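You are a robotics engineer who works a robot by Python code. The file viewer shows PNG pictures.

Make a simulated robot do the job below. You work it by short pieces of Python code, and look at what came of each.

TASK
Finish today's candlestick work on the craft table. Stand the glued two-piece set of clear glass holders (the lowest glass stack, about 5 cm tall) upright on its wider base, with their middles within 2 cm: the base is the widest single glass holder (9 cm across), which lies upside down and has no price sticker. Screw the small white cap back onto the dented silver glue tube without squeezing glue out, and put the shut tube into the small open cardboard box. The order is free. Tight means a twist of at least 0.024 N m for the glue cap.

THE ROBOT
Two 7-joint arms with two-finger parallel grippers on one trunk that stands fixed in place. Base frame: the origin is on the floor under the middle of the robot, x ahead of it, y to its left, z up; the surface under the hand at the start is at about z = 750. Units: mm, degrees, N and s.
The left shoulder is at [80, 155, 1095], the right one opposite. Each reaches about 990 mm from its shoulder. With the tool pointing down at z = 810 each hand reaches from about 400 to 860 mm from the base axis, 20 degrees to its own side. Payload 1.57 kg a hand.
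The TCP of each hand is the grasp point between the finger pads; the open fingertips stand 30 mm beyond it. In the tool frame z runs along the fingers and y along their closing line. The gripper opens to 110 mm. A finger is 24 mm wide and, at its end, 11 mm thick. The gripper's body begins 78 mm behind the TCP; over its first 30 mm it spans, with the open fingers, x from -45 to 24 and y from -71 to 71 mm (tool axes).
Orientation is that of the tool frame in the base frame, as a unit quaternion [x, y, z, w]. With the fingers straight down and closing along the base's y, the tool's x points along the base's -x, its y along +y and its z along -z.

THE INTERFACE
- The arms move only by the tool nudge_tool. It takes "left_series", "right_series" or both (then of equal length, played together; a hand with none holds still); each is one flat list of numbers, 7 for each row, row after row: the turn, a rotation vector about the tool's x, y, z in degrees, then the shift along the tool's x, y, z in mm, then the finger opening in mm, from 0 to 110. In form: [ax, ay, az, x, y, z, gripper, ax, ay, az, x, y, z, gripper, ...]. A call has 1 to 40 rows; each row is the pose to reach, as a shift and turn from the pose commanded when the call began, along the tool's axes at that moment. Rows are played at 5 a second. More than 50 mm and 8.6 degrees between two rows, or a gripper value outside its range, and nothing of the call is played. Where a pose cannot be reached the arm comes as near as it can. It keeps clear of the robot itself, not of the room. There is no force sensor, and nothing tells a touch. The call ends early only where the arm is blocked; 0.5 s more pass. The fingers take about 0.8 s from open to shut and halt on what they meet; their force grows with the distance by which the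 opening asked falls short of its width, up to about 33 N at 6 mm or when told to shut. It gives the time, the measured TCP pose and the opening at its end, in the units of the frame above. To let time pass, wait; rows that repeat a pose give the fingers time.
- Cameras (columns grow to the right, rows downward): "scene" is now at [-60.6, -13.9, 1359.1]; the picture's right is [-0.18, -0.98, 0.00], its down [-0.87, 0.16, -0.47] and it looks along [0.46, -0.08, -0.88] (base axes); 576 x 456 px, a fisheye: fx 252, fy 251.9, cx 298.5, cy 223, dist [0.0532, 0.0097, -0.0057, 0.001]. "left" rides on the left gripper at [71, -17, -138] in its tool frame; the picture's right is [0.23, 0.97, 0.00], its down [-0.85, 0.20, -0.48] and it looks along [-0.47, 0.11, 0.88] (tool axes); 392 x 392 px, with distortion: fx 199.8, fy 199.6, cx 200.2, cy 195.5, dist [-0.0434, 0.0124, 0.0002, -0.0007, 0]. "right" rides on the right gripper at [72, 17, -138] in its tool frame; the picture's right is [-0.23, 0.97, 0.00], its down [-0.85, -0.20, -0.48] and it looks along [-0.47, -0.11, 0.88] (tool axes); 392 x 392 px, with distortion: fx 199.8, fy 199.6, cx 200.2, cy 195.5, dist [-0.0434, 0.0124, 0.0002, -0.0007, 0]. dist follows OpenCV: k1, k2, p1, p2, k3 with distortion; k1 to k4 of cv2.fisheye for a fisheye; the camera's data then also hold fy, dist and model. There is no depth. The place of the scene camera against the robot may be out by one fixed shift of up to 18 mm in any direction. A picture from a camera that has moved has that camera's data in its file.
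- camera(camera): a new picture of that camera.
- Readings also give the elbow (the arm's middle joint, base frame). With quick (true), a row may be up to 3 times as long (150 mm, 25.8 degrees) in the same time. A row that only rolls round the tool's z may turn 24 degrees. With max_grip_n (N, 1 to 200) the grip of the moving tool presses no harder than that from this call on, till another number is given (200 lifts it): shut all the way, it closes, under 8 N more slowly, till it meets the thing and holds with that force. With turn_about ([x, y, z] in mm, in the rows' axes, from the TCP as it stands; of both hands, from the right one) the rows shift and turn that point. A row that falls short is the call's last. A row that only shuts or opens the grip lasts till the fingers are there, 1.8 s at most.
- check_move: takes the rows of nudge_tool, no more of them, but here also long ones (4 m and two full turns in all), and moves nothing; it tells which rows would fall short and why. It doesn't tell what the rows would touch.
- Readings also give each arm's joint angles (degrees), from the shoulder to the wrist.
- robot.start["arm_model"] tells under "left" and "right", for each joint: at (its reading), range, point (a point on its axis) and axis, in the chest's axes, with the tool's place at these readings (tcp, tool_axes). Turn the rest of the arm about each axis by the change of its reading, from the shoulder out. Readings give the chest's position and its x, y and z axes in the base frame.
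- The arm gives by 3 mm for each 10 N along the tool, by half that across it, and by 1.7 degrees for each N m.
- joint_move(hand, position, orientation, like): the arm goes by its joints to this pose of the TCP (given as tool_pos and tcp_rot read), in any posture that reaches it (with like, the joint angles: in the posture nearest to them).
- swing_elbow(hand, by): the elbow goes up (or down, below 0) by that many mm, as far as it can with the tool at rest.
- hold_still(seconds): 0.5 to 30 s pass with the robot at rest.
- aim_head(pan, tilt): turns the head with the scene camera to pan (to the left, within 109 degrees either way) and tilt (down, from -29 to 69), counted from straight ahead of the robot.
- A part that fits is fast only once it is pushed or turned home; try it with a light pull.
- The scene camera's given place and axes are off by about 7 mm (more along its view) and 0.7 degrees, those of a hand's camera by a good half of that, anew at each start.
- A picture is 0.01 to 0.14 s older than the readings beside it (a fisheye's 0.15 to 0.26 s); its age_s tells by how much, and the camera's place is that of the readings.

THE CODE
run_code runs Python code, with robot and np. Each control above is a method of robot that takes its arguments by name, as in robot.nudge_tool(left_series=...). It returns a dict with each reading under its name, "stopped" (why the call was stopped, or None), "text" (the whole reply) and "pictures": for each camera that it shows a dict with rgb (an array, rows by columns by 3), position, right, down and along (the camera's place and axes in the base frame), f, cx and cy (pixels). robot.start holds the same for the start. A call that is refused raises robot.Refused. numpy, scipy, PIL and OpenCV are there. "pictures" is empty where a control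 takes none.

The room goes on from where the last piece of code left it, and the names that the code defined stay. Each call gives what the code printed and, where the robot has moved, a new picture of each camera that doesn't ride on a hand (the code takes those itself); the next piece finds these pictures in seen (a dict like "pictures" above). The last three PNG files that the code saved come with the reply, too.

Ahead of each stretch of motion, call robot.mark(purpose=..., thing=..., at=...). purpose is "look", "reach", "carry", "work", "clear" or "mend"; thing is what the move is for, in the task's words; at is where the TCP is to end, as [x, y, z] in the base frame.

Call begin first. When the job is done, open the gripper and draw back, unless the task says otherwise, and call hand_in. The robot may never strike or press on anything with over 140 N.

Request:
begin()

```text
The code runs in /workdir/runs/start0.
time_s: 0.0
left_tool_pos: [576.2, 216.1, 1150.8]
left_tcp_rot: [0.0, 1.0, -0.001, -0.002]
left_finger_gap: 110.0
left_joint angles: [-2.2, 16.4, -4.8, 89.7, -8.1, 73.7, -0.1]
left_elbow: [228.7, 210.4, 1457.5]
right_tool_pos: [521.2, -337.4, 1059.1]
right_tcp_rot: [0.001, 1.0, 0.0, 0.0]
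right_finger_gap: 110.2
right_joint angles: [17.3, 15.0, -1.5, 103.8, -9.7, 58.5, -13.8]
right_elbow: [209.5, -254.6, 1455.2]
chest position: [83.2, -0.7, 1094.7]
chest axes: [[1.0, -0.0002, -0.003], [0.0002, 1.0, 0.0003], [0.003, -0.0003, 1.0]]
head pan, tilt: [-10.2, 62.1]
at 0 s; pictures: scene
```

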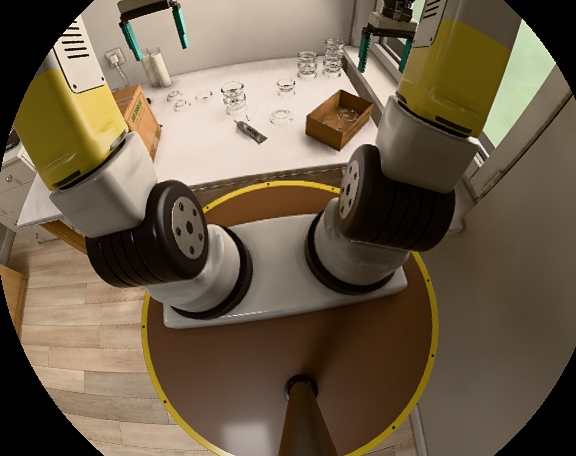

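```python
from PIL import Image
import cv2
print(robot.start.keys())
print(robot.start['arm_model'])
P={}
for c in ['scene','left','right']:
    r=robot.camera(camera=c)
    P[c]=r['pictures'][c]
    print({k:v for k,v in P[c].items() if k!='rgb'})
def show(im,name,box=None,s=3):
    im=Image.fromarray(im)
    if box: im=im.crop(box)
    im=im.resize((int(im.width*s),int(im.height*s)),Image.BICUBIC)
    im.save(name)
show(P['scene']['rgb'],'a.png',(120,20,400,200),5)
show(P['left']['rgb'],'b.png',None,3)
show(P['right']['rgb'],'c.png',None,3)
```

```text
dict_keys(['stopped', 'text', 'time_s', 'left_tool_pos', 'left_tcp_rot', 'left_finger_gap', 'left_joint angles', 'left_elbow', 'right_tool_pos', 'right_tcp_rot', 'right_finger_gap', 'right_joint angles', 'right_elbow', 'chest position', 'chest axes', 'head pan, tilt', 'pictures', 'arm_model'])
{'left': {'at': [-2.17, 16.35, -4.75, 89.69, -8.14, 73.67, -0.14], 'range': [[-129.0, 129.0], [-84.0, 118.0], [-147.0, 147.0], [2.0, 147.0], [-164.0, 164.0], [-115.0, 115.0], [-172.0, 172.0]], 'point': [[-2.8, 131.4, -147.8], [-3.3, 155.3, 0.3], [29.5, 172.1, 112.1], [142.9, 211.3, 362.0], [260.4, 217.0, 367.9], [487.7, 217.5, 302.5], [488.0, 217.5, 232.5]], 'axis': [[-0.003, 0.1596, 0.9872], [0.0383, 0.9865, -0.1593], [-0.2785, -0.1426, -0.9498], [-0.0414, 0.9898, -0.1365], [-0.961, -0.002, 0.2764], [-0.0022, 1.0, -0.0003], [-0.005, 0.0003, 1.0]], 'slides': [False, False, False, False, False, False, False], 'tcp': [488.9, 217.4, 59.5], 'tool_axes': [[-1.0, 0.0003, -0.005], [0.0003, 1.0, -0.0003], [0.005, -0.0003, -1.0]]}, 'right': {'at': [17.27, 15.0, -1.48, 103.84, -9.7, 58.47, -13.8], 'range': [[-129.0, 129.0], [-84.0, 118.0], [-147.0, 147.0], [2.0, 147.0], [-164.0, 164.0], [-115.0, 115.0], [-172.0, 172.0]], 'point': [[-2.8, -130.8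, -147.7], [-3.3, -154.7, 0.4], [25.5, -181.7, 111.3], [127.8, -255.0, 358.3], [237.8, -288.7, 333.0], [434.1, -336.9, 210.3], [434.5, -336.9, 140.3]], 'axis': [[0.003, 0.159, -0.9873], [0.2965, 0.9427, 0.1528], [0.2443, -0.2295, 0.9421], [0.3203, 0.9362, 0.145], [0.8302, -0.2037, -0.5188], [0.2388, 0.9711, 0.001], [0.005, -0.0002, -1.0]], 'slides': [False, False, False, False, False, False, False], 'tcp': [435.3, -336.9, -32.7], 'tool_axes': [[-1.0, 0.0003, -0.005], [0.0003, 1.0, -0.0002], [0.005, -0.0002, -1.0]]}}
{'position': array([ -60.6,  -13.9, 1359.1]), 'right': array([-1.770e-01, -9.842e-01,  3.000e-04]), 'down': array([-0.871 ,  0.1565, -0.4658]), 'along': array([ 0.4584, -0.0827, -0.8849]), 'f': 252.0, 'cx': 298.5, 'cy': 223.0, 'fy': 251.9, 'dist': array([ 0.0532,  0.0097, -0.0057,  0.001 ]), 'model': 'fisheye', 'age_s': 0.168}
{'position': array([ 505.5,  200.9, 1290.1]), 'right': array([-2.266e-01,  9.740e-01, -4.000e-04]), 'down': array([0.8557, 0.1993, 0.4775]), 'along': array([ 0.4652,  0.108 , -0.8786]), 'f': 199.8, 'cx': 200.2, 'cy': 195.5, 'fy': 199.6, 'dist': array([-0.0434,  0.0124,  0.0002, -0.0007,  0.    ]), 'model': 'radial', 'age_s': 0.019}
{'position': array([ 449.7, -321.3, 1196.8]), 'right': array([2.282e-01, 9.736e-01, 5.000e-04]), 'down': array([ 0.8553, -0.2007,  0.4776]), 'along': array([ 0.465 , -0.1086, -0.8786]), 'f': 199.8, 'cx': 200.2, 'cy': 195.5, 'fy': 199.6, 'dist': array([-0.0434,  0.0124,  0.0002, -0.0007,  0.    ]), 'model': 'radial', 'age_s': 0.039}
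at 0 s; pictures: a.png, b.png, c.png
```

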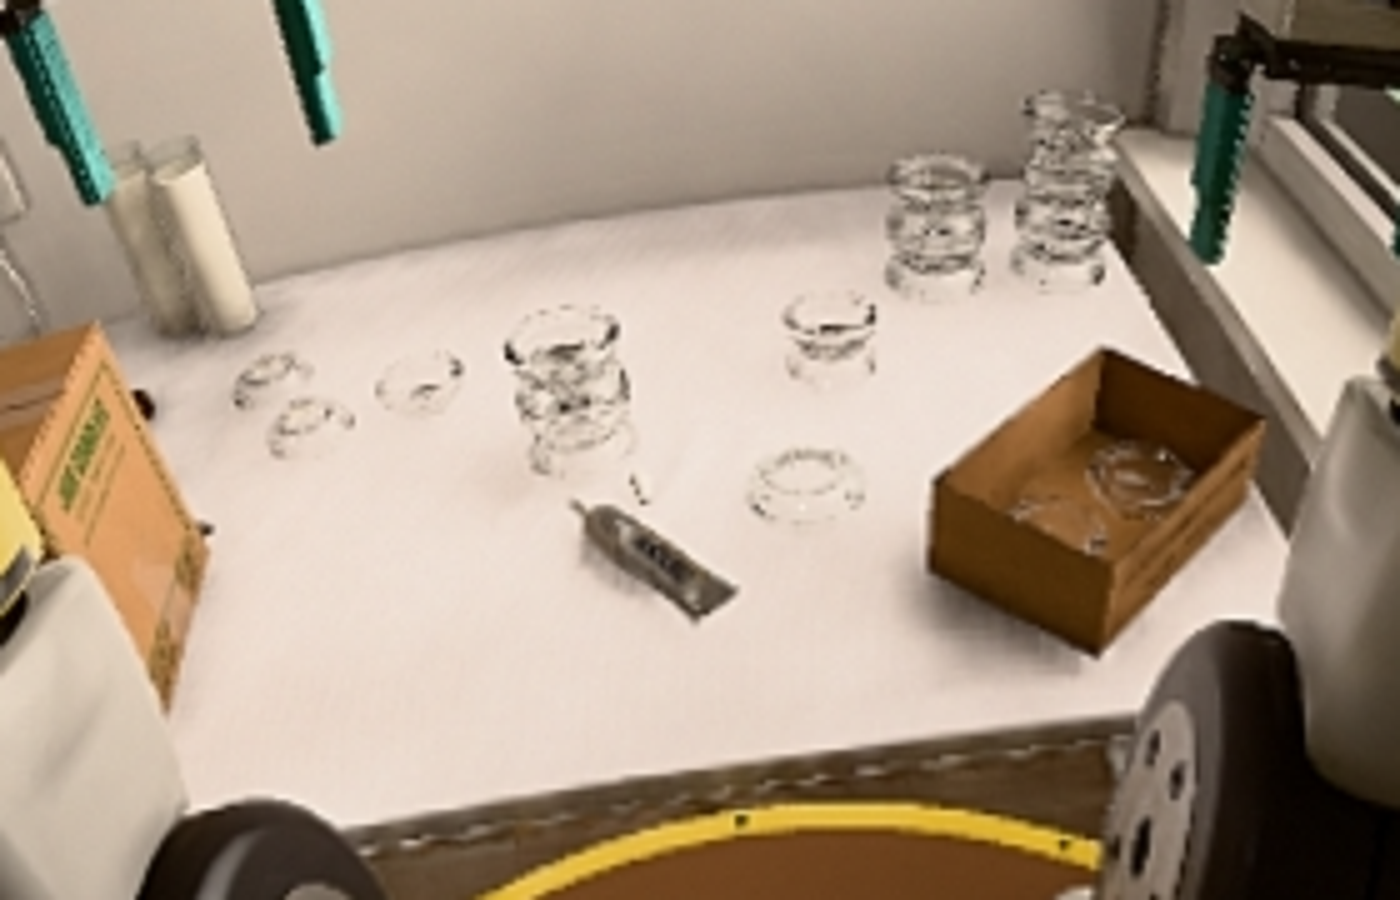

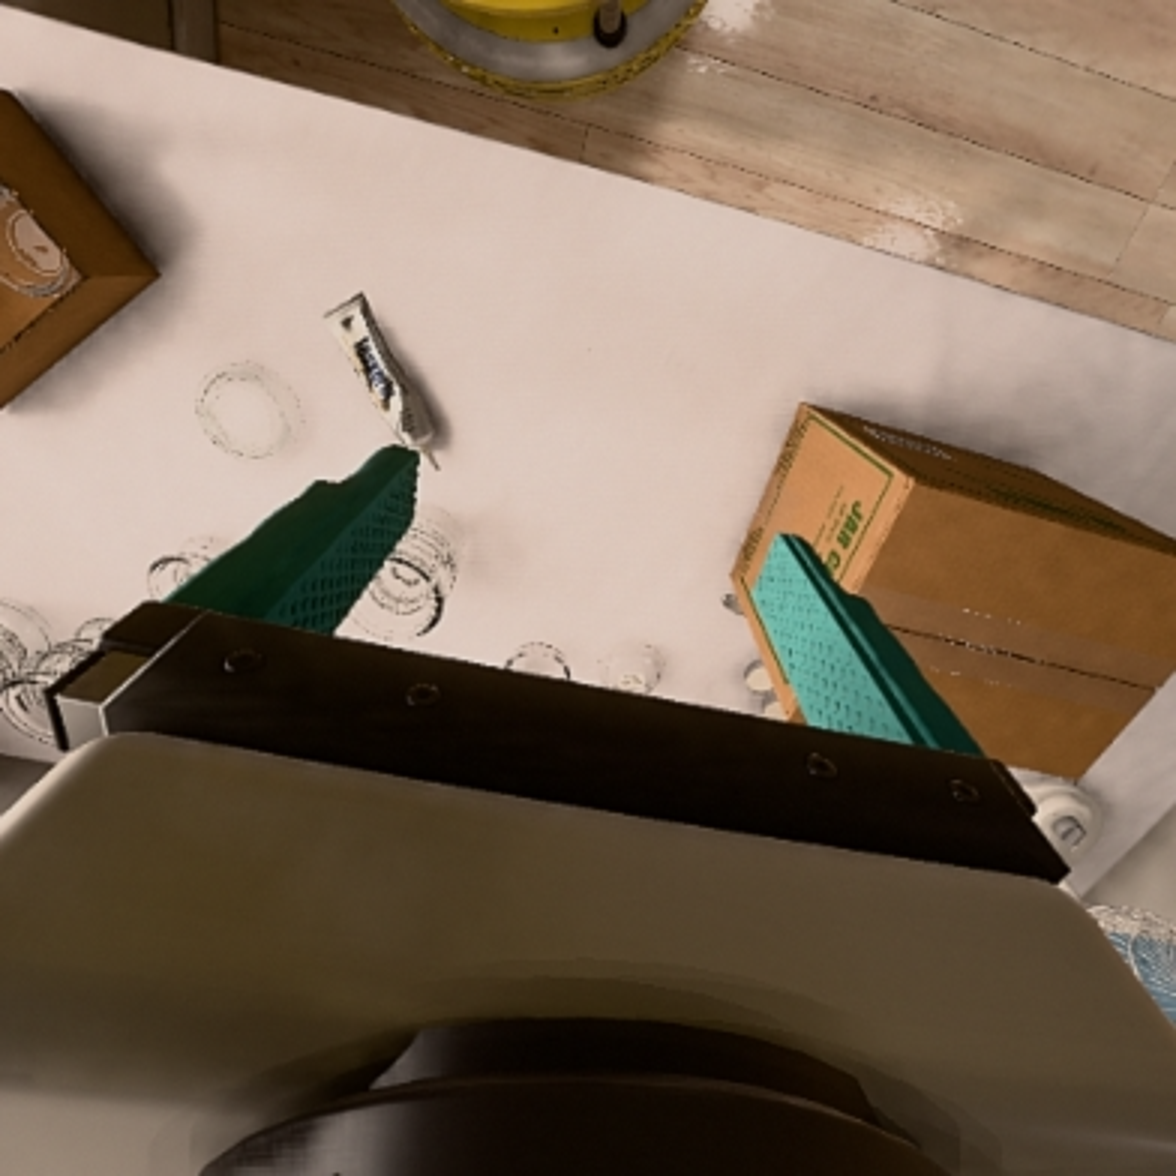

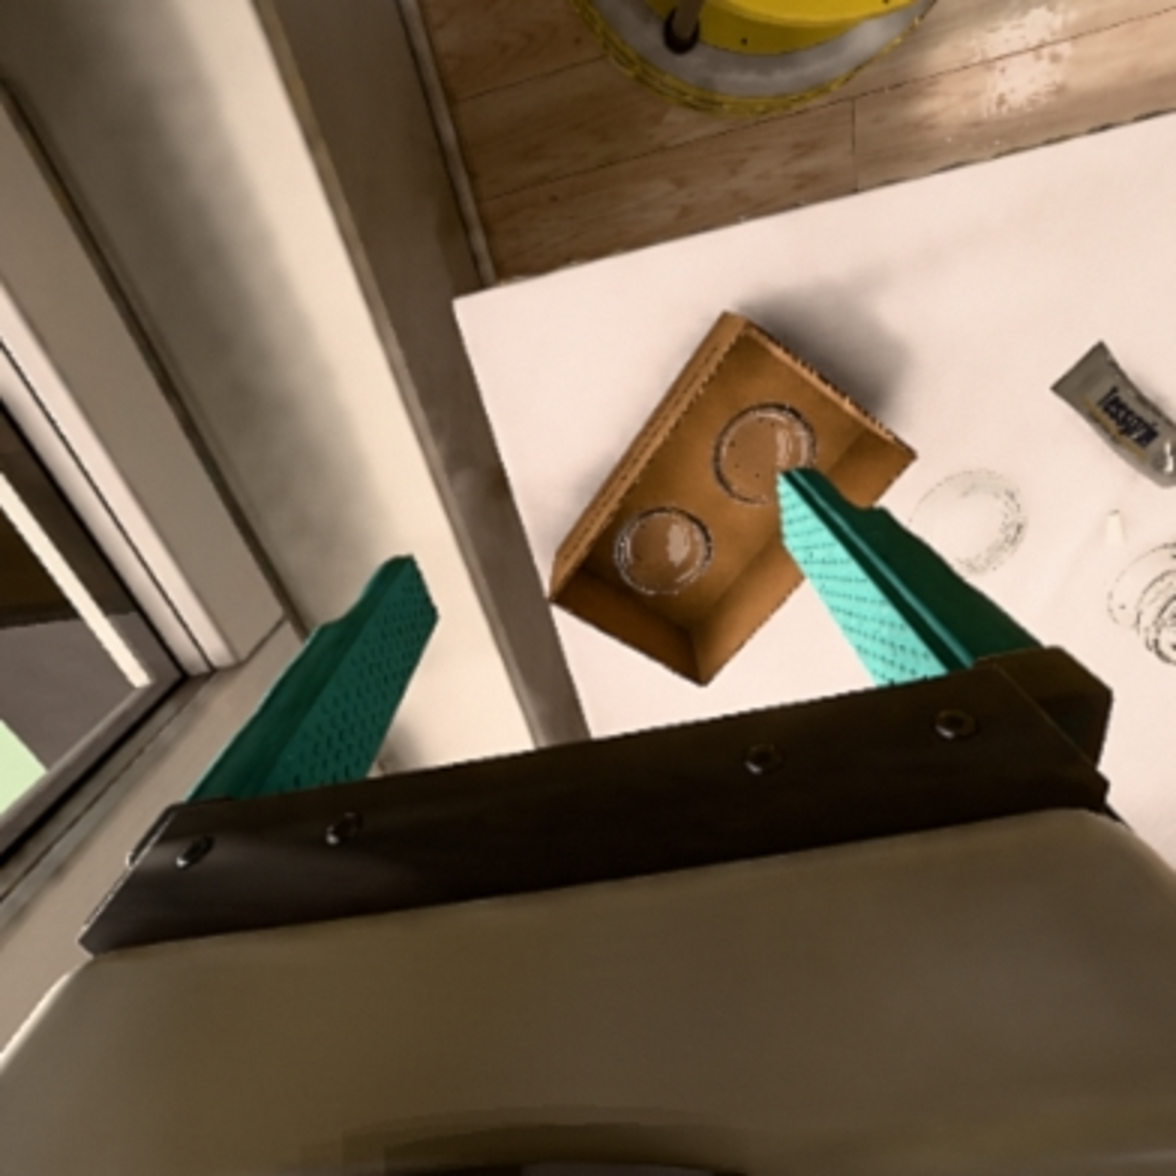

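```python
from scipy.spatial.transform import Rotation as Rot
def Kmat(p): return np.array([[p['f'],0,p['cx']],[0,p['fy'],p['cy']],[0,0,1.]])
def Rc(p):
    R=np.stack([p['right'],p['down'],p['along']],1)
    u,s,vt=np.linalg.svd(R); return u@vt
def ray(p,u,v):
    pt=np.array([[[u,v]]],float)
    if p['model']=='fisheye': q=cv2.fisheye.undistortPoints(pt,Kmat(p),np.array(p['dist']))[0,0]
    else: q=cv2.undistortPoints(pt,Kmat(p),np.array(p['dist']))[0,0]
    d=Rc(p)@np.array([q[0],q[1],1]); return d/np.linalg.norm(d)
def onz(p,u,v,z):
    d=ray(p,u,v); return p['position']+d*(z-p['position'][2])/d[2]
def proj(p,X):
    X=np.atleast_2d(np.array(X,float)); Y=(X-p['position'])@Rc(p)
    x=Y[:,0]/Y[:,2]; y=Y[:,1]/Y[:,2]; k=p['dist']
    if p['model']=='fisheye':
        r=np.hypot(Y[:,0],Y[:,1])+1e-12; th=np.arctan2(r,Y[:,2])
        td=th*(1+k[0]*th**2+k[1]*th**4+k[2]*th**6+k[3]*th**8)
        x=Y[:,0]/r*td; y=Y[:,1]/r*td
    else:
        r2=x*x+y*y; f=1+k[0]*r2+k[1]*r2**2+k[4]*r2**3
        x,y=x*f+2*k[2]*x*y+k[3]*(r2+2*x*x), y*f+k[2]*(r2+2*y*y)+2*k[3]*x*y
    return np.stack([p['f']*x+p['cx'],p['fy']*y+p['cy']],1)
def tri(obs):
    A=np.zeros((3,3));b=np.zeros(3);L=[]
    for p,u,v in obs:
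        d=ray(p,u,v);M=np.eye(3)-np.outer(d,d);A+=M;b+=M@p['position'];L.append((M,p['position']))
    X=np.linalg.solve(A,b)
    return X.round(1),[round(float(np.linalg.norm(M@(X-o))),1) for M,o in L]
from PIL import ImageDraw
def zoom(p,name,box,s=8,pts=None,gain=None,grid=10):
    a=p['rgb'] if isinstance(p,dict) else p
    x0,y0,x1,y1=box
    c=a[y0:y1,x0:x1].astype(float)
    if gain:
        lo,hi=gain if isinstance(gain,tuple) else (np.percentile(c,0.3),np.percentile(c,99.9))
        c=(c-lo)/(hi-lo)*255
    c=cv2.resize(c,None,fx=s,fy=s,interpolation=cv2.INTER_CUBIC)
    im=Image.fromarray(np.clip(c,0,255).astype(np.uint8));d=ImageDraw.Draw(im)
    if grid:
        for x in range((x0//grid+1)*grid,x1,grid):
            X=(x-x0+.5)*s; d.line([X,0,X,8],fill=(255,0,0)); d.text((X+2,8),str(x),fill=(255,0,0))
        for y in range((y0//grid+1)*grid,y1,grid):
            Y=(y-y0+.5)*s; d.line([0,Y,8,Y],fill=(255,0,0)); d.text((10,Y-4),str(y),fill=(255,0,0))
    if pts is not None:
        for q in np.atleast_2d(pts):
            X=(q[0]-x0+.5)*s;Y=(q[1]-y0+.5)*s; d.ellipse([X-1.5,Y-1.5,X+1.5,Y+1.5],fill=(0,120,255))
    im.save(name)
def avg(c,n=8):
    ps=[robot.camera(camera=c)['pictures'][c] for i in range(n)]
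    p=dict(ps[-1]); p['rgb']=np.mean([q['rgb'].astype(float) for q in ps],0); return p
S0=avg('scene');L0=avg('left');R0=avg('right')
zoom(S0,'a.png',(210,70,320,150),12,gain=True)
zoom(L0,'b.png',(40,85,170,230),8,gain=True)
zoom(R0,'c.png',(285,100,392,240),9,gain=True)
```

```text
at 0 s; pictures: a.png, b.png, c.png
```

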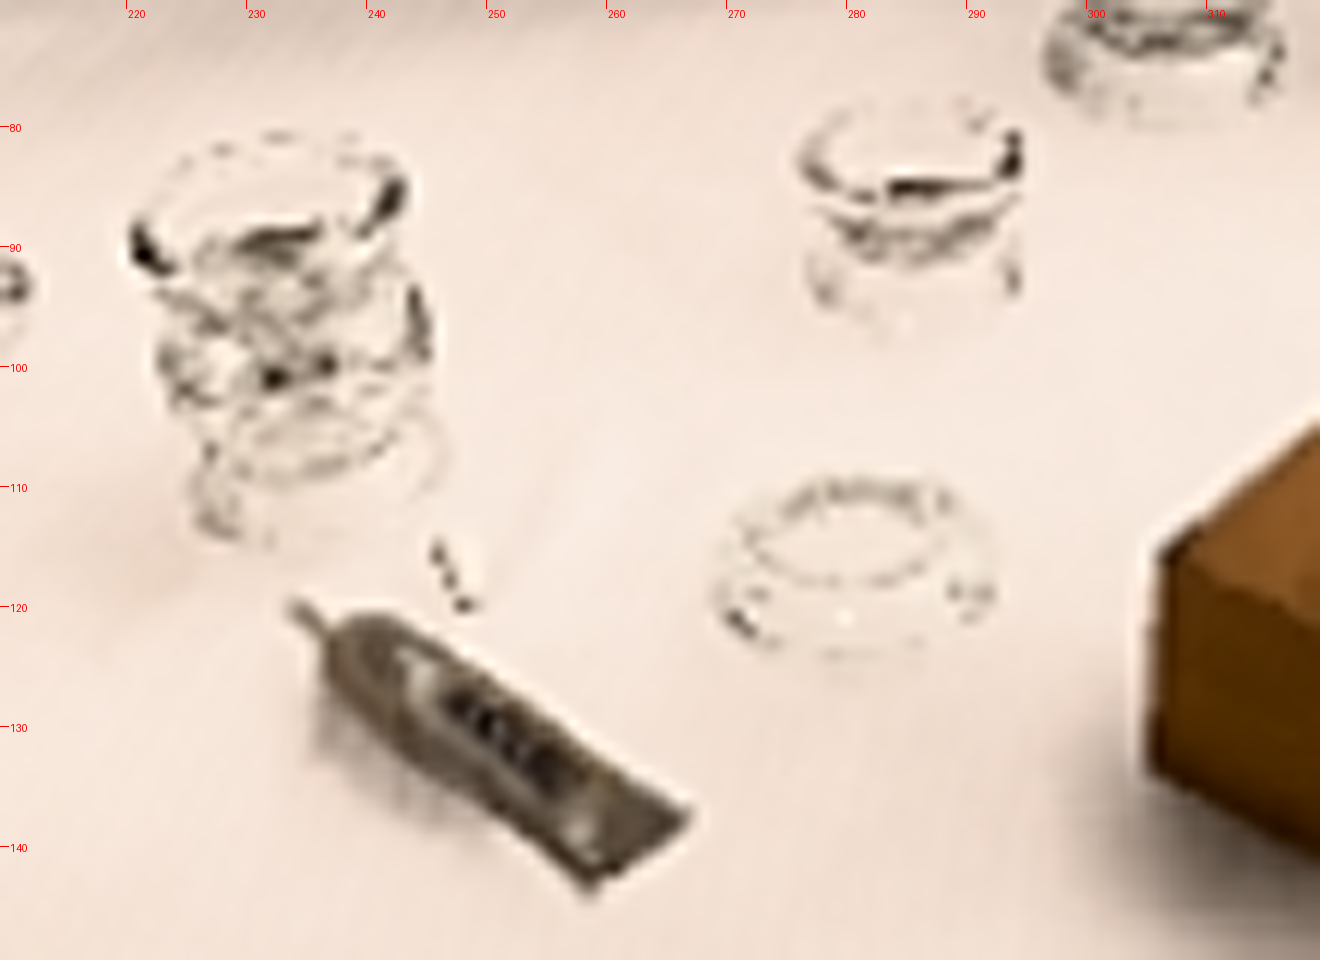

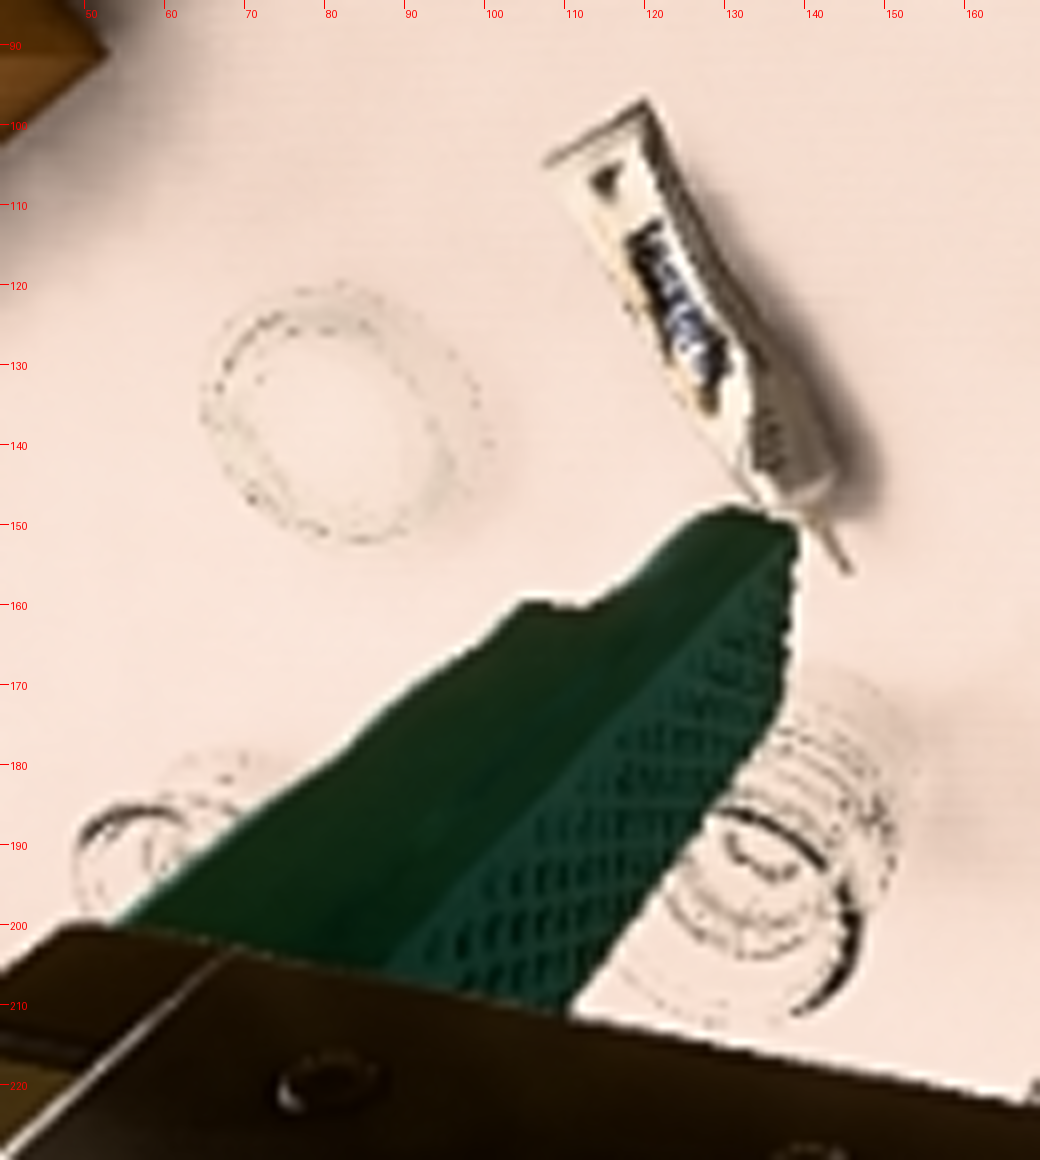

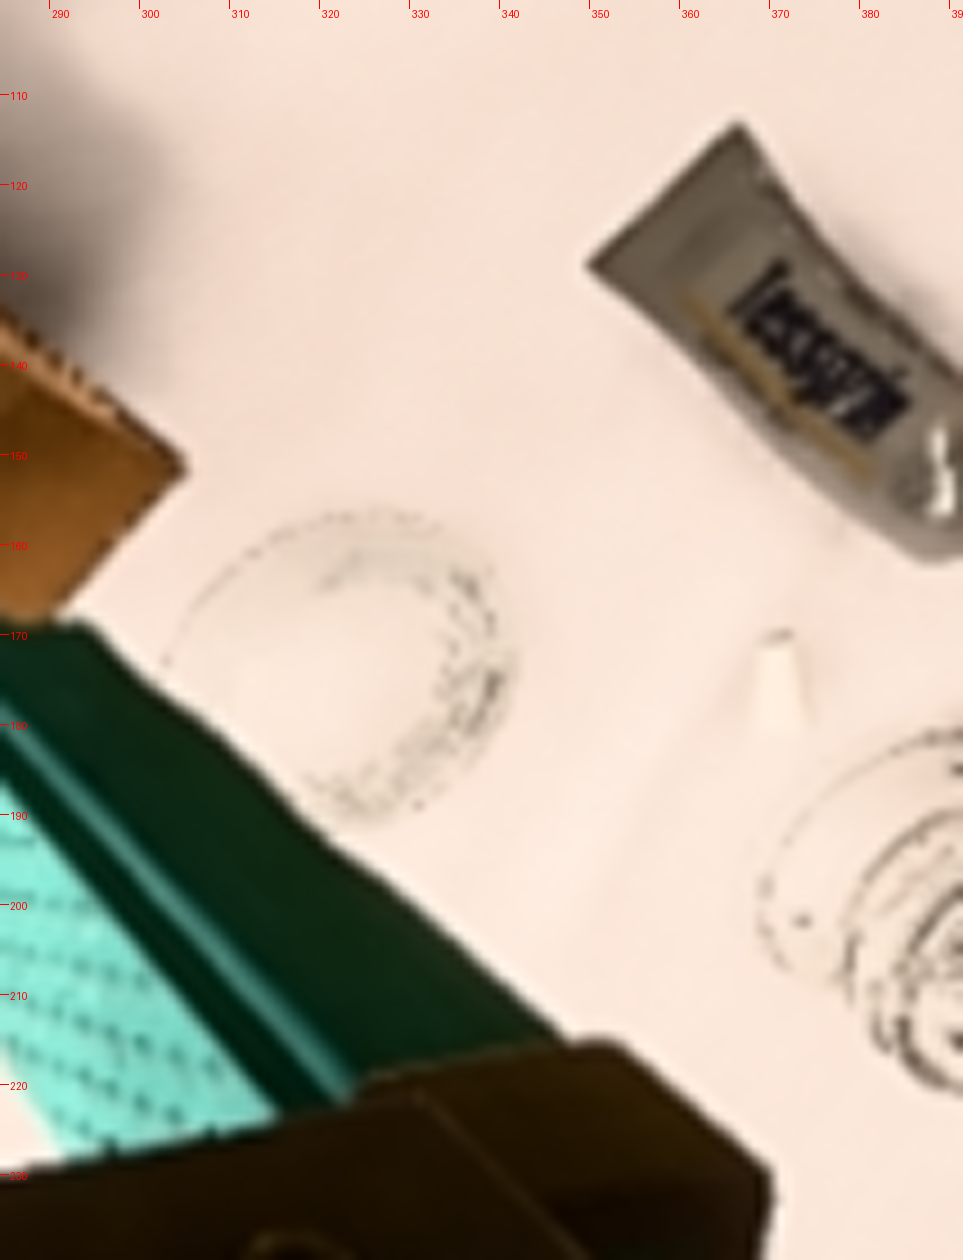

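```python
print('tail a',tri([(S0,258.7,144),(L0,120,96.8),(R0,366.5,113)]), tri([(L0,120,96.8),(R0,366.5,113)]))
print('tail b',tri([(S0,267,137.5),(L0,107.3,105),(R0,349.5,129)]),tri([(L0,107.3,105),(R0,349.5,129)]))
print('tip',tri([(S0,233.5,119.5),(L0,145.8,156)]))
print('cap',onz(R0,371,170,756),onz(R0,371.5,180,756),onz(S0,246,115,756),onz(S0,248.5,120,756))
print('box corner',tri([(L0,53,91),(R0,305.3,151.5),(S0,306.3,115.7)]))
for z in (750,760,775):
  print('base',z,onz(S0,280.5,116.5,z),onz(L0,83,136,z),onz(R0,322,173,z))
print('stack',onz(S0,285.5,83,800),onz(S0,285.5,93,750),onz(L0,61,195,800))
def topview(p,z,xr,yr,s=2.):
    xs=np.arange(xr[1],xr[0],-1/s); ys=np.arange(yr[1],yr[0],-1/s)
    X,Y=np.meshgrid(xs,ys,indexing='ij')
    uv=proj(p,np.stack([X.ravel(),Y.ravel(),np.full(X.size,z)],1)).reshape(*X.shape,2).astype(np.float32)
    return cv2.remap(p['rgb'].astype(np.float32),uv[...,0],uv[...,1],cv2.INTER_CUBIC)
def savetop(p,z,xr,yr,name,s=2.,g=50,gain=None):
    c=topview(p,z,xr,yr,s)
    if gain: c=(c-gain[0])/(gain[1]-gain[0])*255
    im=Image.fromarray(np.clip(c,0,255).astype(np.uint8));d=ImageDraw.Draw(im)
    for x in range(int(np.ceil(xr[0]/g))*g,int(xr[1]),g):
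        for y in range(int(np.ceil(yr[0]/g))*g,int(yr[1]),g):
            U=(yr[1]-y)*s;V=(xr[1]-x)*s; d.line([U-3,V,U+3,V],fill=(255,0,0));d.line([U,V-3,U,V+3],fill=(255,0,0))
        d.text((2,(xr[1]-x)*s),str(x),fill=(0,0,255))
    for y in range(int(np.ceil(yr[0]/g))*g,int(yr[1]),g): d.text(((yr[1]-y)*s,2),str(y),fill=(0,0,255))
    im.save(name)
for p,n in ((S0,'a'),(L0,'b'),(R0,'c')): savetop(p,750,(350,1000),(-500,400),n+'.png',1.5)
```

```text
tail a (array([569.4,  11.2, 755.8]), [3.5, 4.5, 1.3]) (array([569.2,  13.3, 752.1]), [2.3, 2.3])
tail b (array([595.9, -19.8, 754.6]), [3.9, 5.3, 1.8]) (array([595.8, -18. , 750.1]), [2.9, 2.9])
tip (array([695.1,  92.5, 779.2]), [4.7, 4.7])
cap [708.89264024  41.5163559  756.        ] [737.331581    47.41528541 756.        ] [744.4774537   44.14098268 756.        ] [711.11763077  36.15050827 756.        ]
box corner (array([ 596.7, -141.1,  811.9]), [30.5, 7.6, 24.9])
base 750 [712.77857365 -84.3516057  750.        ] [685.44525333 -80.40927615 750.        ] [693.17820401 -73.25090766 750.        ]
base 760 [700.08150299 -83.19495481 760.        ] [682.11355081 -75.20080964 760.        ] [687.72882612 -78.80258833 760.        ]
base 775 [681.03589701 -81.45997847 775.        ] [677.11599702 -67.38810988 775.        ] [679.55475929 -87.13010933 775.        ]
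stack [ 868.27036099 -127.69999738  800.        ] [ 869.70872698 -126.12792238  750.        ] [ 852.93495959 -123.94808635  800.        ]
at 0 s; pictures: a.png, b.png, c.png
```

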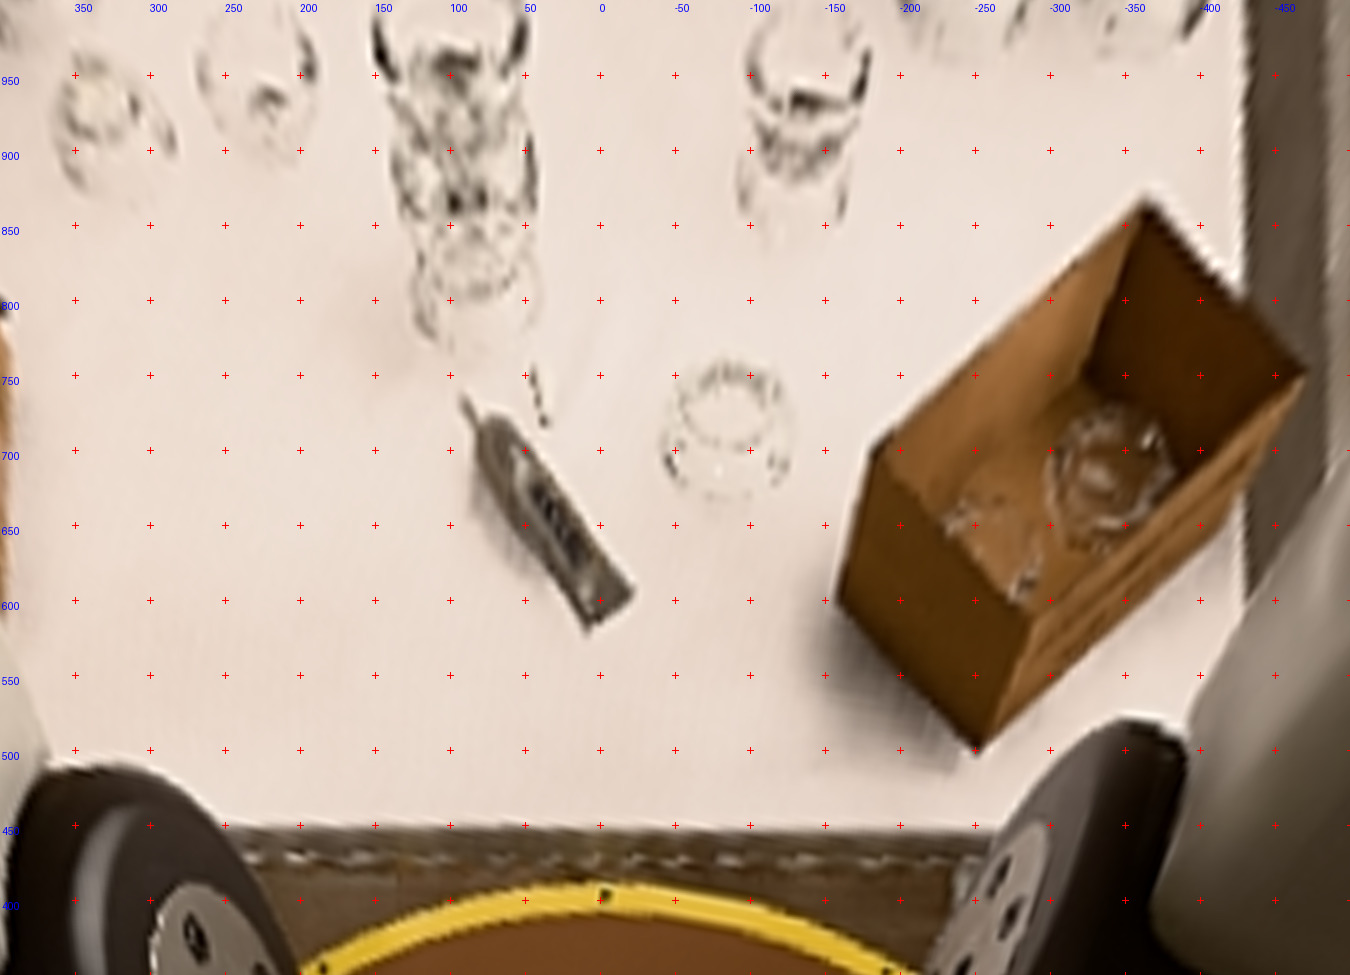

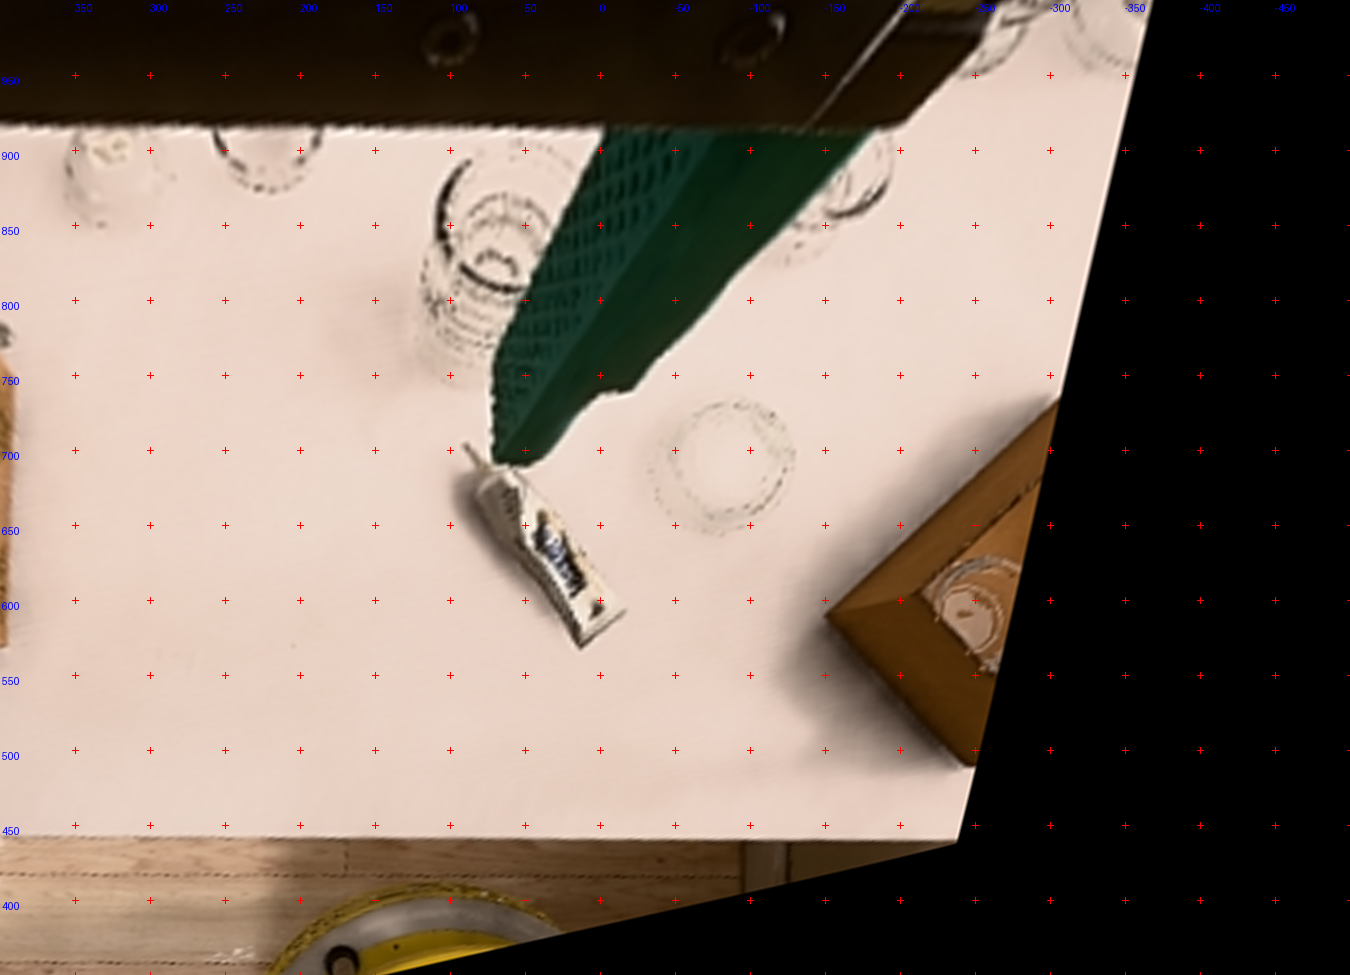

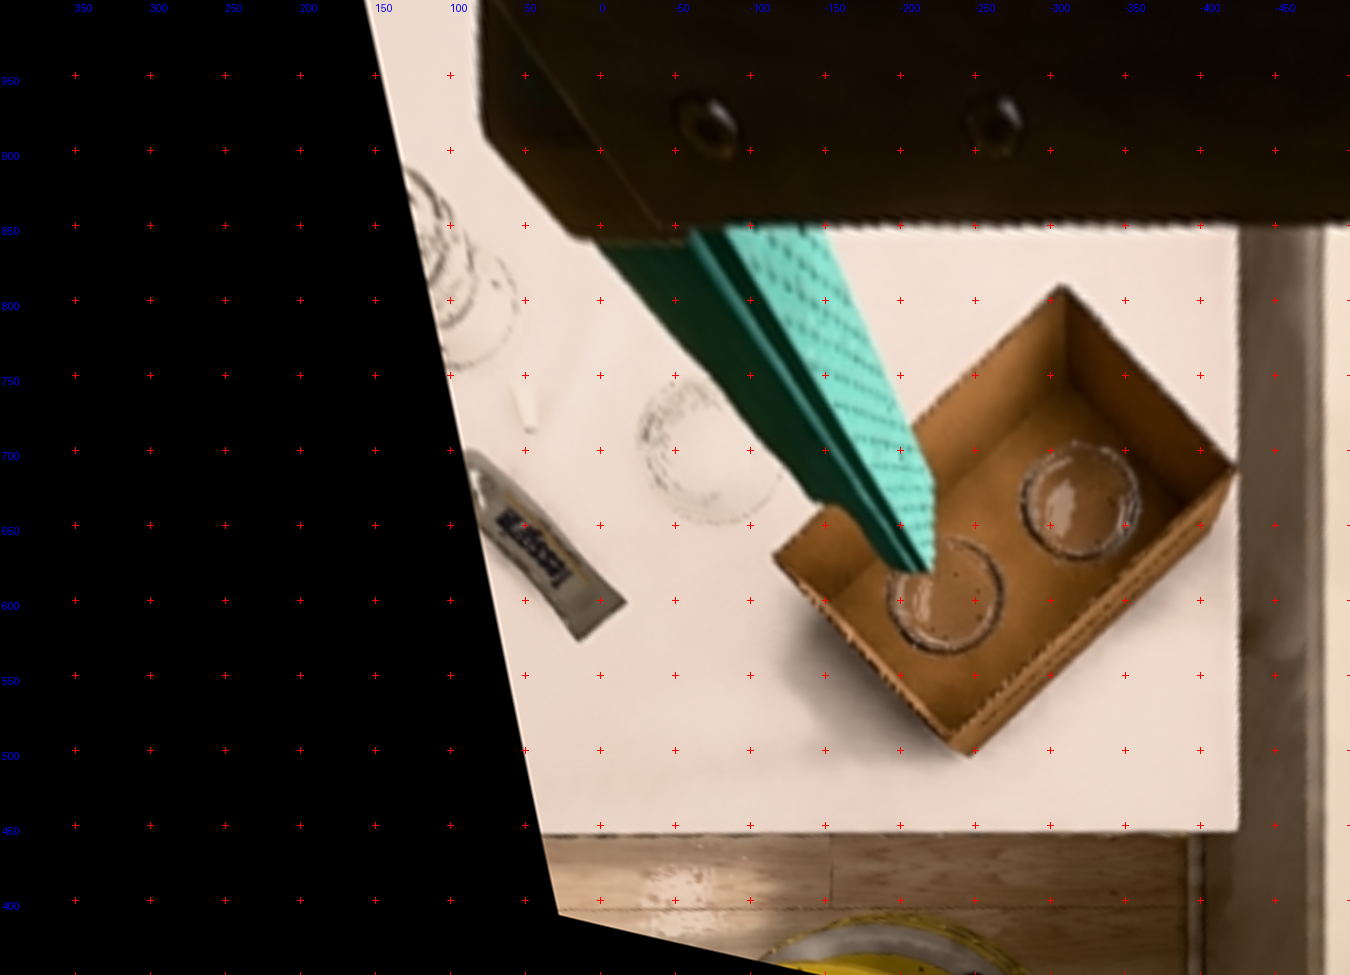

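```python
from scipy.spatial.transform import Slerp, RotationSpline
from scipy.interpolate import CubicSpline, PchipInterpolator
RD=Rot.from_quat([0,1,0,0])
def ori(yaw=0,tilt=0,roll=0): return Rot.from_euler('z',yaw,degrees=True)*Rot.from_euler('y',-tilt,degrees=True)*RD*Rot.from_euler('z',roll,degrees=True)
ST=dict(robot.start); GR={'left':110.,'right':110.}
def pose(h): return np.array(ST[h+'_tool_pos'],float),Rot.from_quat(ST[h+'_tcp_rot'])
def upd(r):
    global ST
    for k,v in r.items():
        if k!='pictures': ST[k]=v
def rep():
    print('t',ST['time_s'],'stopped',ST['stopped'])
    for h in ('left','right'):
        p,R=pose(h); M=R.as_matrix()
        print(h,p,'z',M[:,2].round(3),'x',M[:,0].round(3),'gap',ST[h+'_finger_gap'],'q',ST[h+'_joint angles'],'elbow',ST[h+'_elbow'])
def path(h,wps,v=35.,w=6.,n=None,start=None):
    """wps: list of (pos,Rot,grip); smooth path, eased; v mm/row, w deg/row peak"""
    p0,R0_=pose(h) if start is None else start[:2]
    g0=GR[h] if start is None else start[2]
    Ps=[p0]+[np.array(x[0],float) for x in wps]; Rs=[R0_]+[x[1] for x in wps]; Gs=[g0]+[x[2] for x in wps]
    d=[max(np.linalg.norm(Ps[i+1]-Ps[i])/v,np.degrees((Rs[i].inv()*Rs[i+1]).magnitude())/w,1e-2) for i in range(len(wps))]
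    s=np.r_[0,np.cumsum(d)]
    fp=PchipInterpolator(s,np.array(Ps)); fr=Slerp(s,Rot.concatenate(Rs)); fg=PchipInterpolator(s,Gs)
    if n is None: n=max(2,int(np.ceil(s[-1]*1.35))+1)
    tt=np.linspace(0,1,2001); a=0.22
    vel=np.minimum(1,np.minimum(tt/a,(1-tt)/a)); cs=np.cumsum(vel); cs=(cs-cs[0])/(cs[-1]-cs[0])
    ss=np.clip(np.interp(np.arange(1,n+1)/n,tt,cs)*s[-1],0,s[-1])
    return [(fp(x),fr(x),float(np.clip(fg(x),0,110))) for x in ss]
def rows(h,pl):
    p0,R0_=pose(h); out=[]
    for p,R,g in pl:
        out+=list(np.degrees((R0_.inv()*R).as_rotvec()))+list(R0_.inv().apply(np.array(p,float)-p0))+[g]
    return [float(round(x,3)) for x in out]
def mk(left,right):
    if left and right:
        n=max(len(left),len(right)); left=left+[left[-1]]*(n-len(left)); right=right+[right[-1]]*(n-len(right))
    kw={}
    if left: kw['left_series']=rows('left',left)
    if right: kw['right_series']=rows('right',right)
    return kw
def chk(left=None,right=None):
    r=robot.check_move(**mk(left,right)); print(r['text']); return r
def go(left=None,right=None,**k):
    r=robot.nudge_tool(**mk(left,right),**k); upd(r)
    if left: GR['left']=left[-1][2]
    if right: GR['right']=right[-1][2]
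    rep(); return r
def snap(c,n=6):
    p=avg(c,n)
    if c!='scene': p['tp'],p['tR']=pose(c); p['hand']=c
    return p
L0['tp'],L0['tR']=pose('left');L0['hand']='left';R0['tp'],R0['tR']=pose('right');R0['hand']='right'
for tilt in (0,10,15,20):
    print(tilt); chk(right=[([700,-170,930],ori(0,tilt/2),110),([850,-123,860],ori(0,tilt),110),([860,-123,795],ori(0,tilt),110)])
```

```text
0
right hand would fall short: row 2, 3 (row 2: the arm is stretched; short by 29.0 mm and 0.0 degrees; no clear posture reaches the last pose from here; it does with the tool turned by [0.0, -30.0, 0.0] degrees about the base axes)
10
every row is in reach
15
every row is in reach
20
every row is in reach
at 0 s; pictures: scene
```

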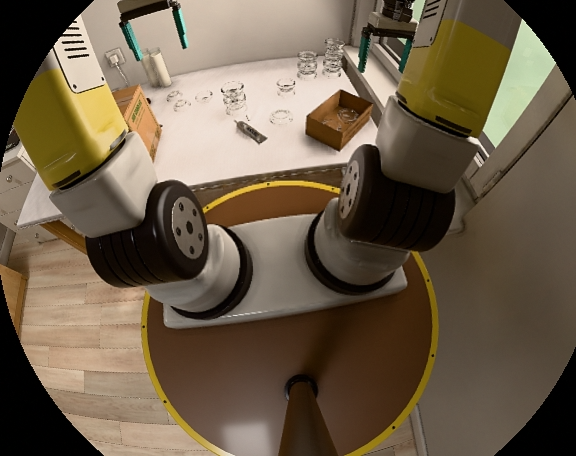

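```python
robot.mark(purpose='reach',thing='glued two-piece set of glass holders',at=[860,-123,805])
go(right=path('right',[([690,-140,915],ori(0,10),110)]))
R1=snap('right')
zoom(R1,'a.png',(0,0,392,392),3,grid=20)
savetop(R1,750,(540,940),(-250,150),'b.png',3,gain=(120,250))
```

```text
t 3.6 stopped None
left [ 576.4  216.4 1151.2] z [-0.004 -0.002 -1.   ] x [-1.     0.     0.004] gap 110.0 q [-2.2, 16.3, -4.7, 89.6, -8.2, 73.8, -0.1] elbow [228.7, 210.4, 1457.5]
right [ 689.5 -140.1  915.3] z [ 0.175 -0.004 -0.985] x [-0.985 -0.004 -0.175] gap 110.2 q [-3.4, 40.9, -1.3, 92.9, -14.6, 37.2, 12.3] elbow [366.7, -183.0, 1365.4]
at 4 s; pictures: scene, a.png, b.png
```

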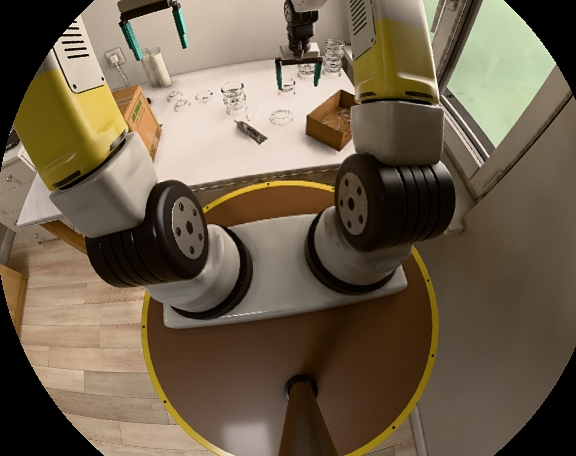

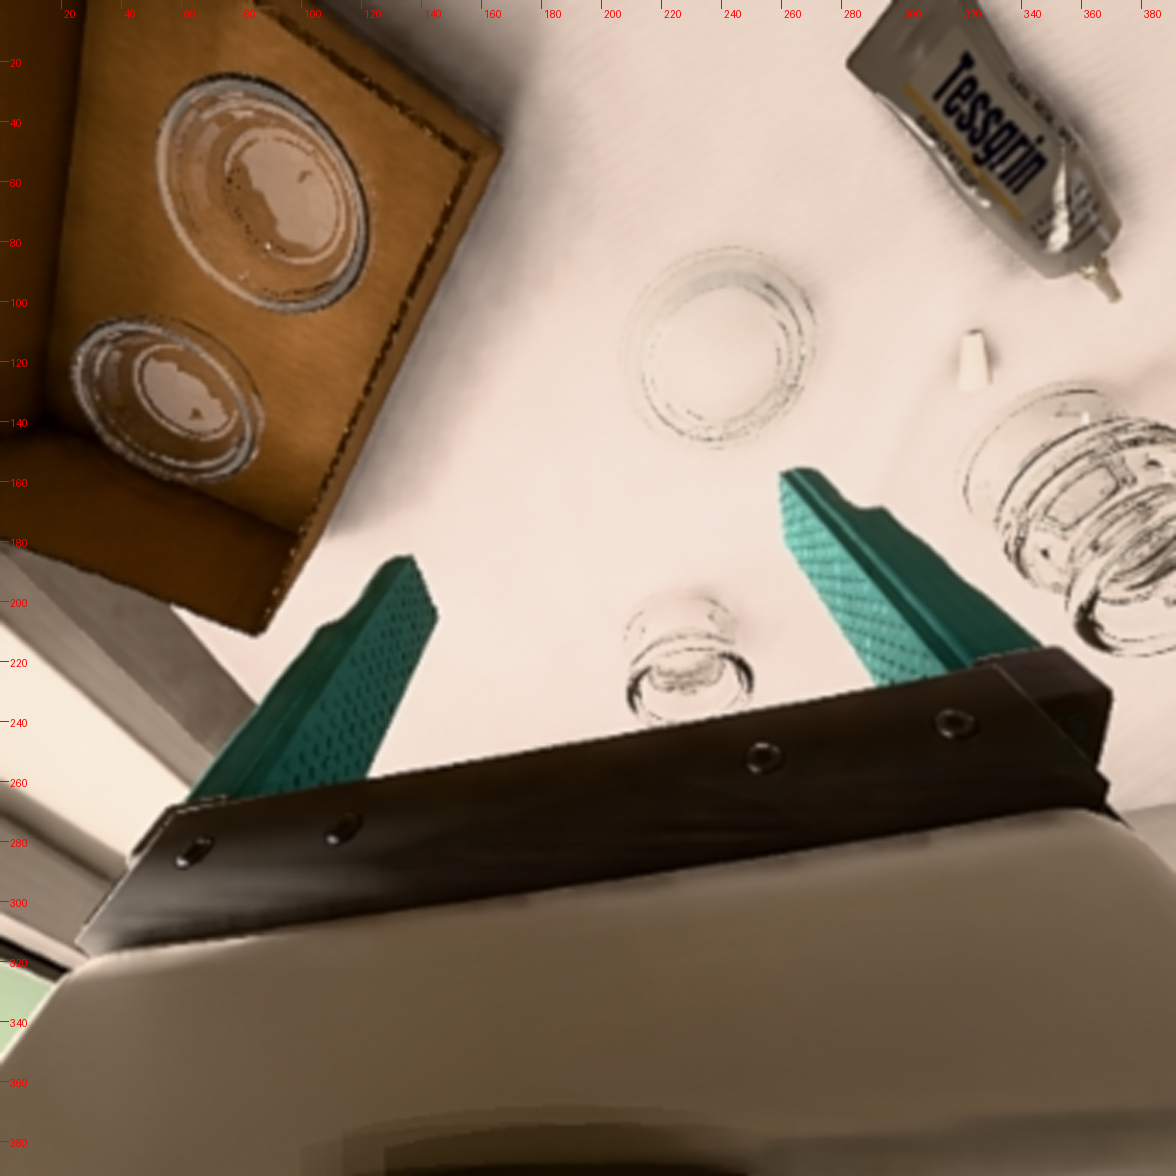

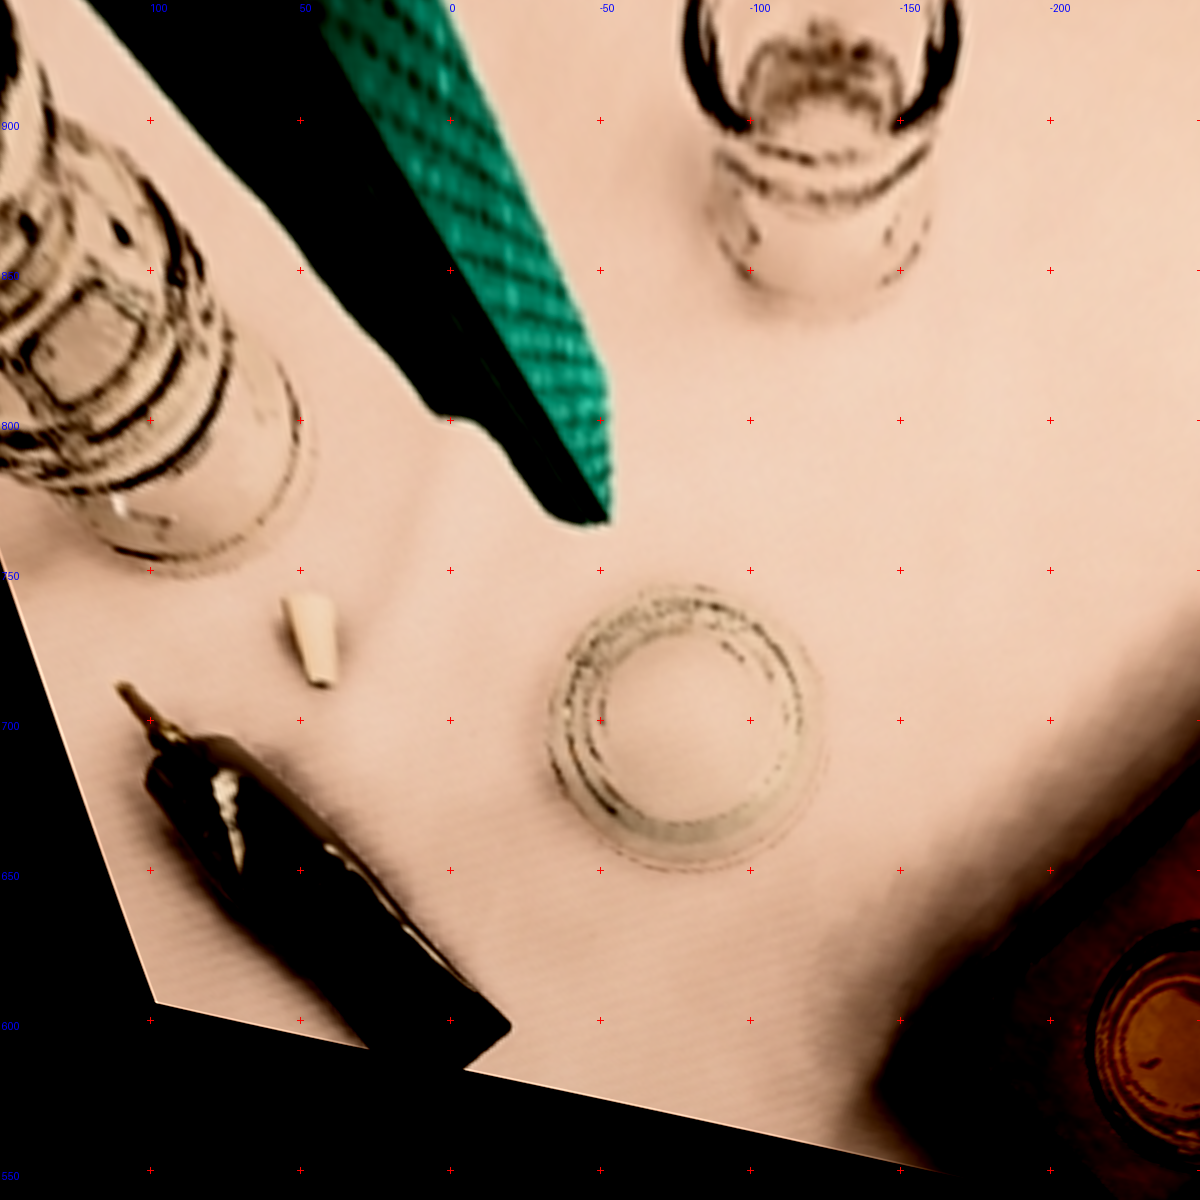

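```python
zoom(R1,'a.png',(195,185,265,250),16,gain=(60,250),grid=5)
zoom(R1,'b.png',(275,0,385,140),9,grid=10)
zoom(R1,'c.png',(200,72,280,156),14,gain=(150,245),grid=5)
print('tailb',tri([(R1,281.3,20.8),(R0,349.5,129)]),tri([(R1,281.3,20.8),(R0,349.5,129),(L0,107.3,105)]))
print('tip',tri([(R1,372,99.5),(L0,145.8,156)]))
print('boxc',tri([(R1,166.5,49),(R0,305.3,151.5)]),tri([(R1,86,211.5),(R0,234.5,228.5)]))
```

```text
tailb (array([597.5, -21.7, 754.9]), [0.5, 0.5]) (array([596.6, -18.6, 748.9]), [1.8, 2.5, 3.5])
tip (array([700.6,  94.3, 767.9]), [3.4, 3.4])
boxc (array([ 596.9, -147.8,  825. ]), [2.5, 2.5]) (array([ 741.2, -309.7,  836.2]), [0.0, 0.0])
at 4 s; pictures: a.png, b.png, c.png
```

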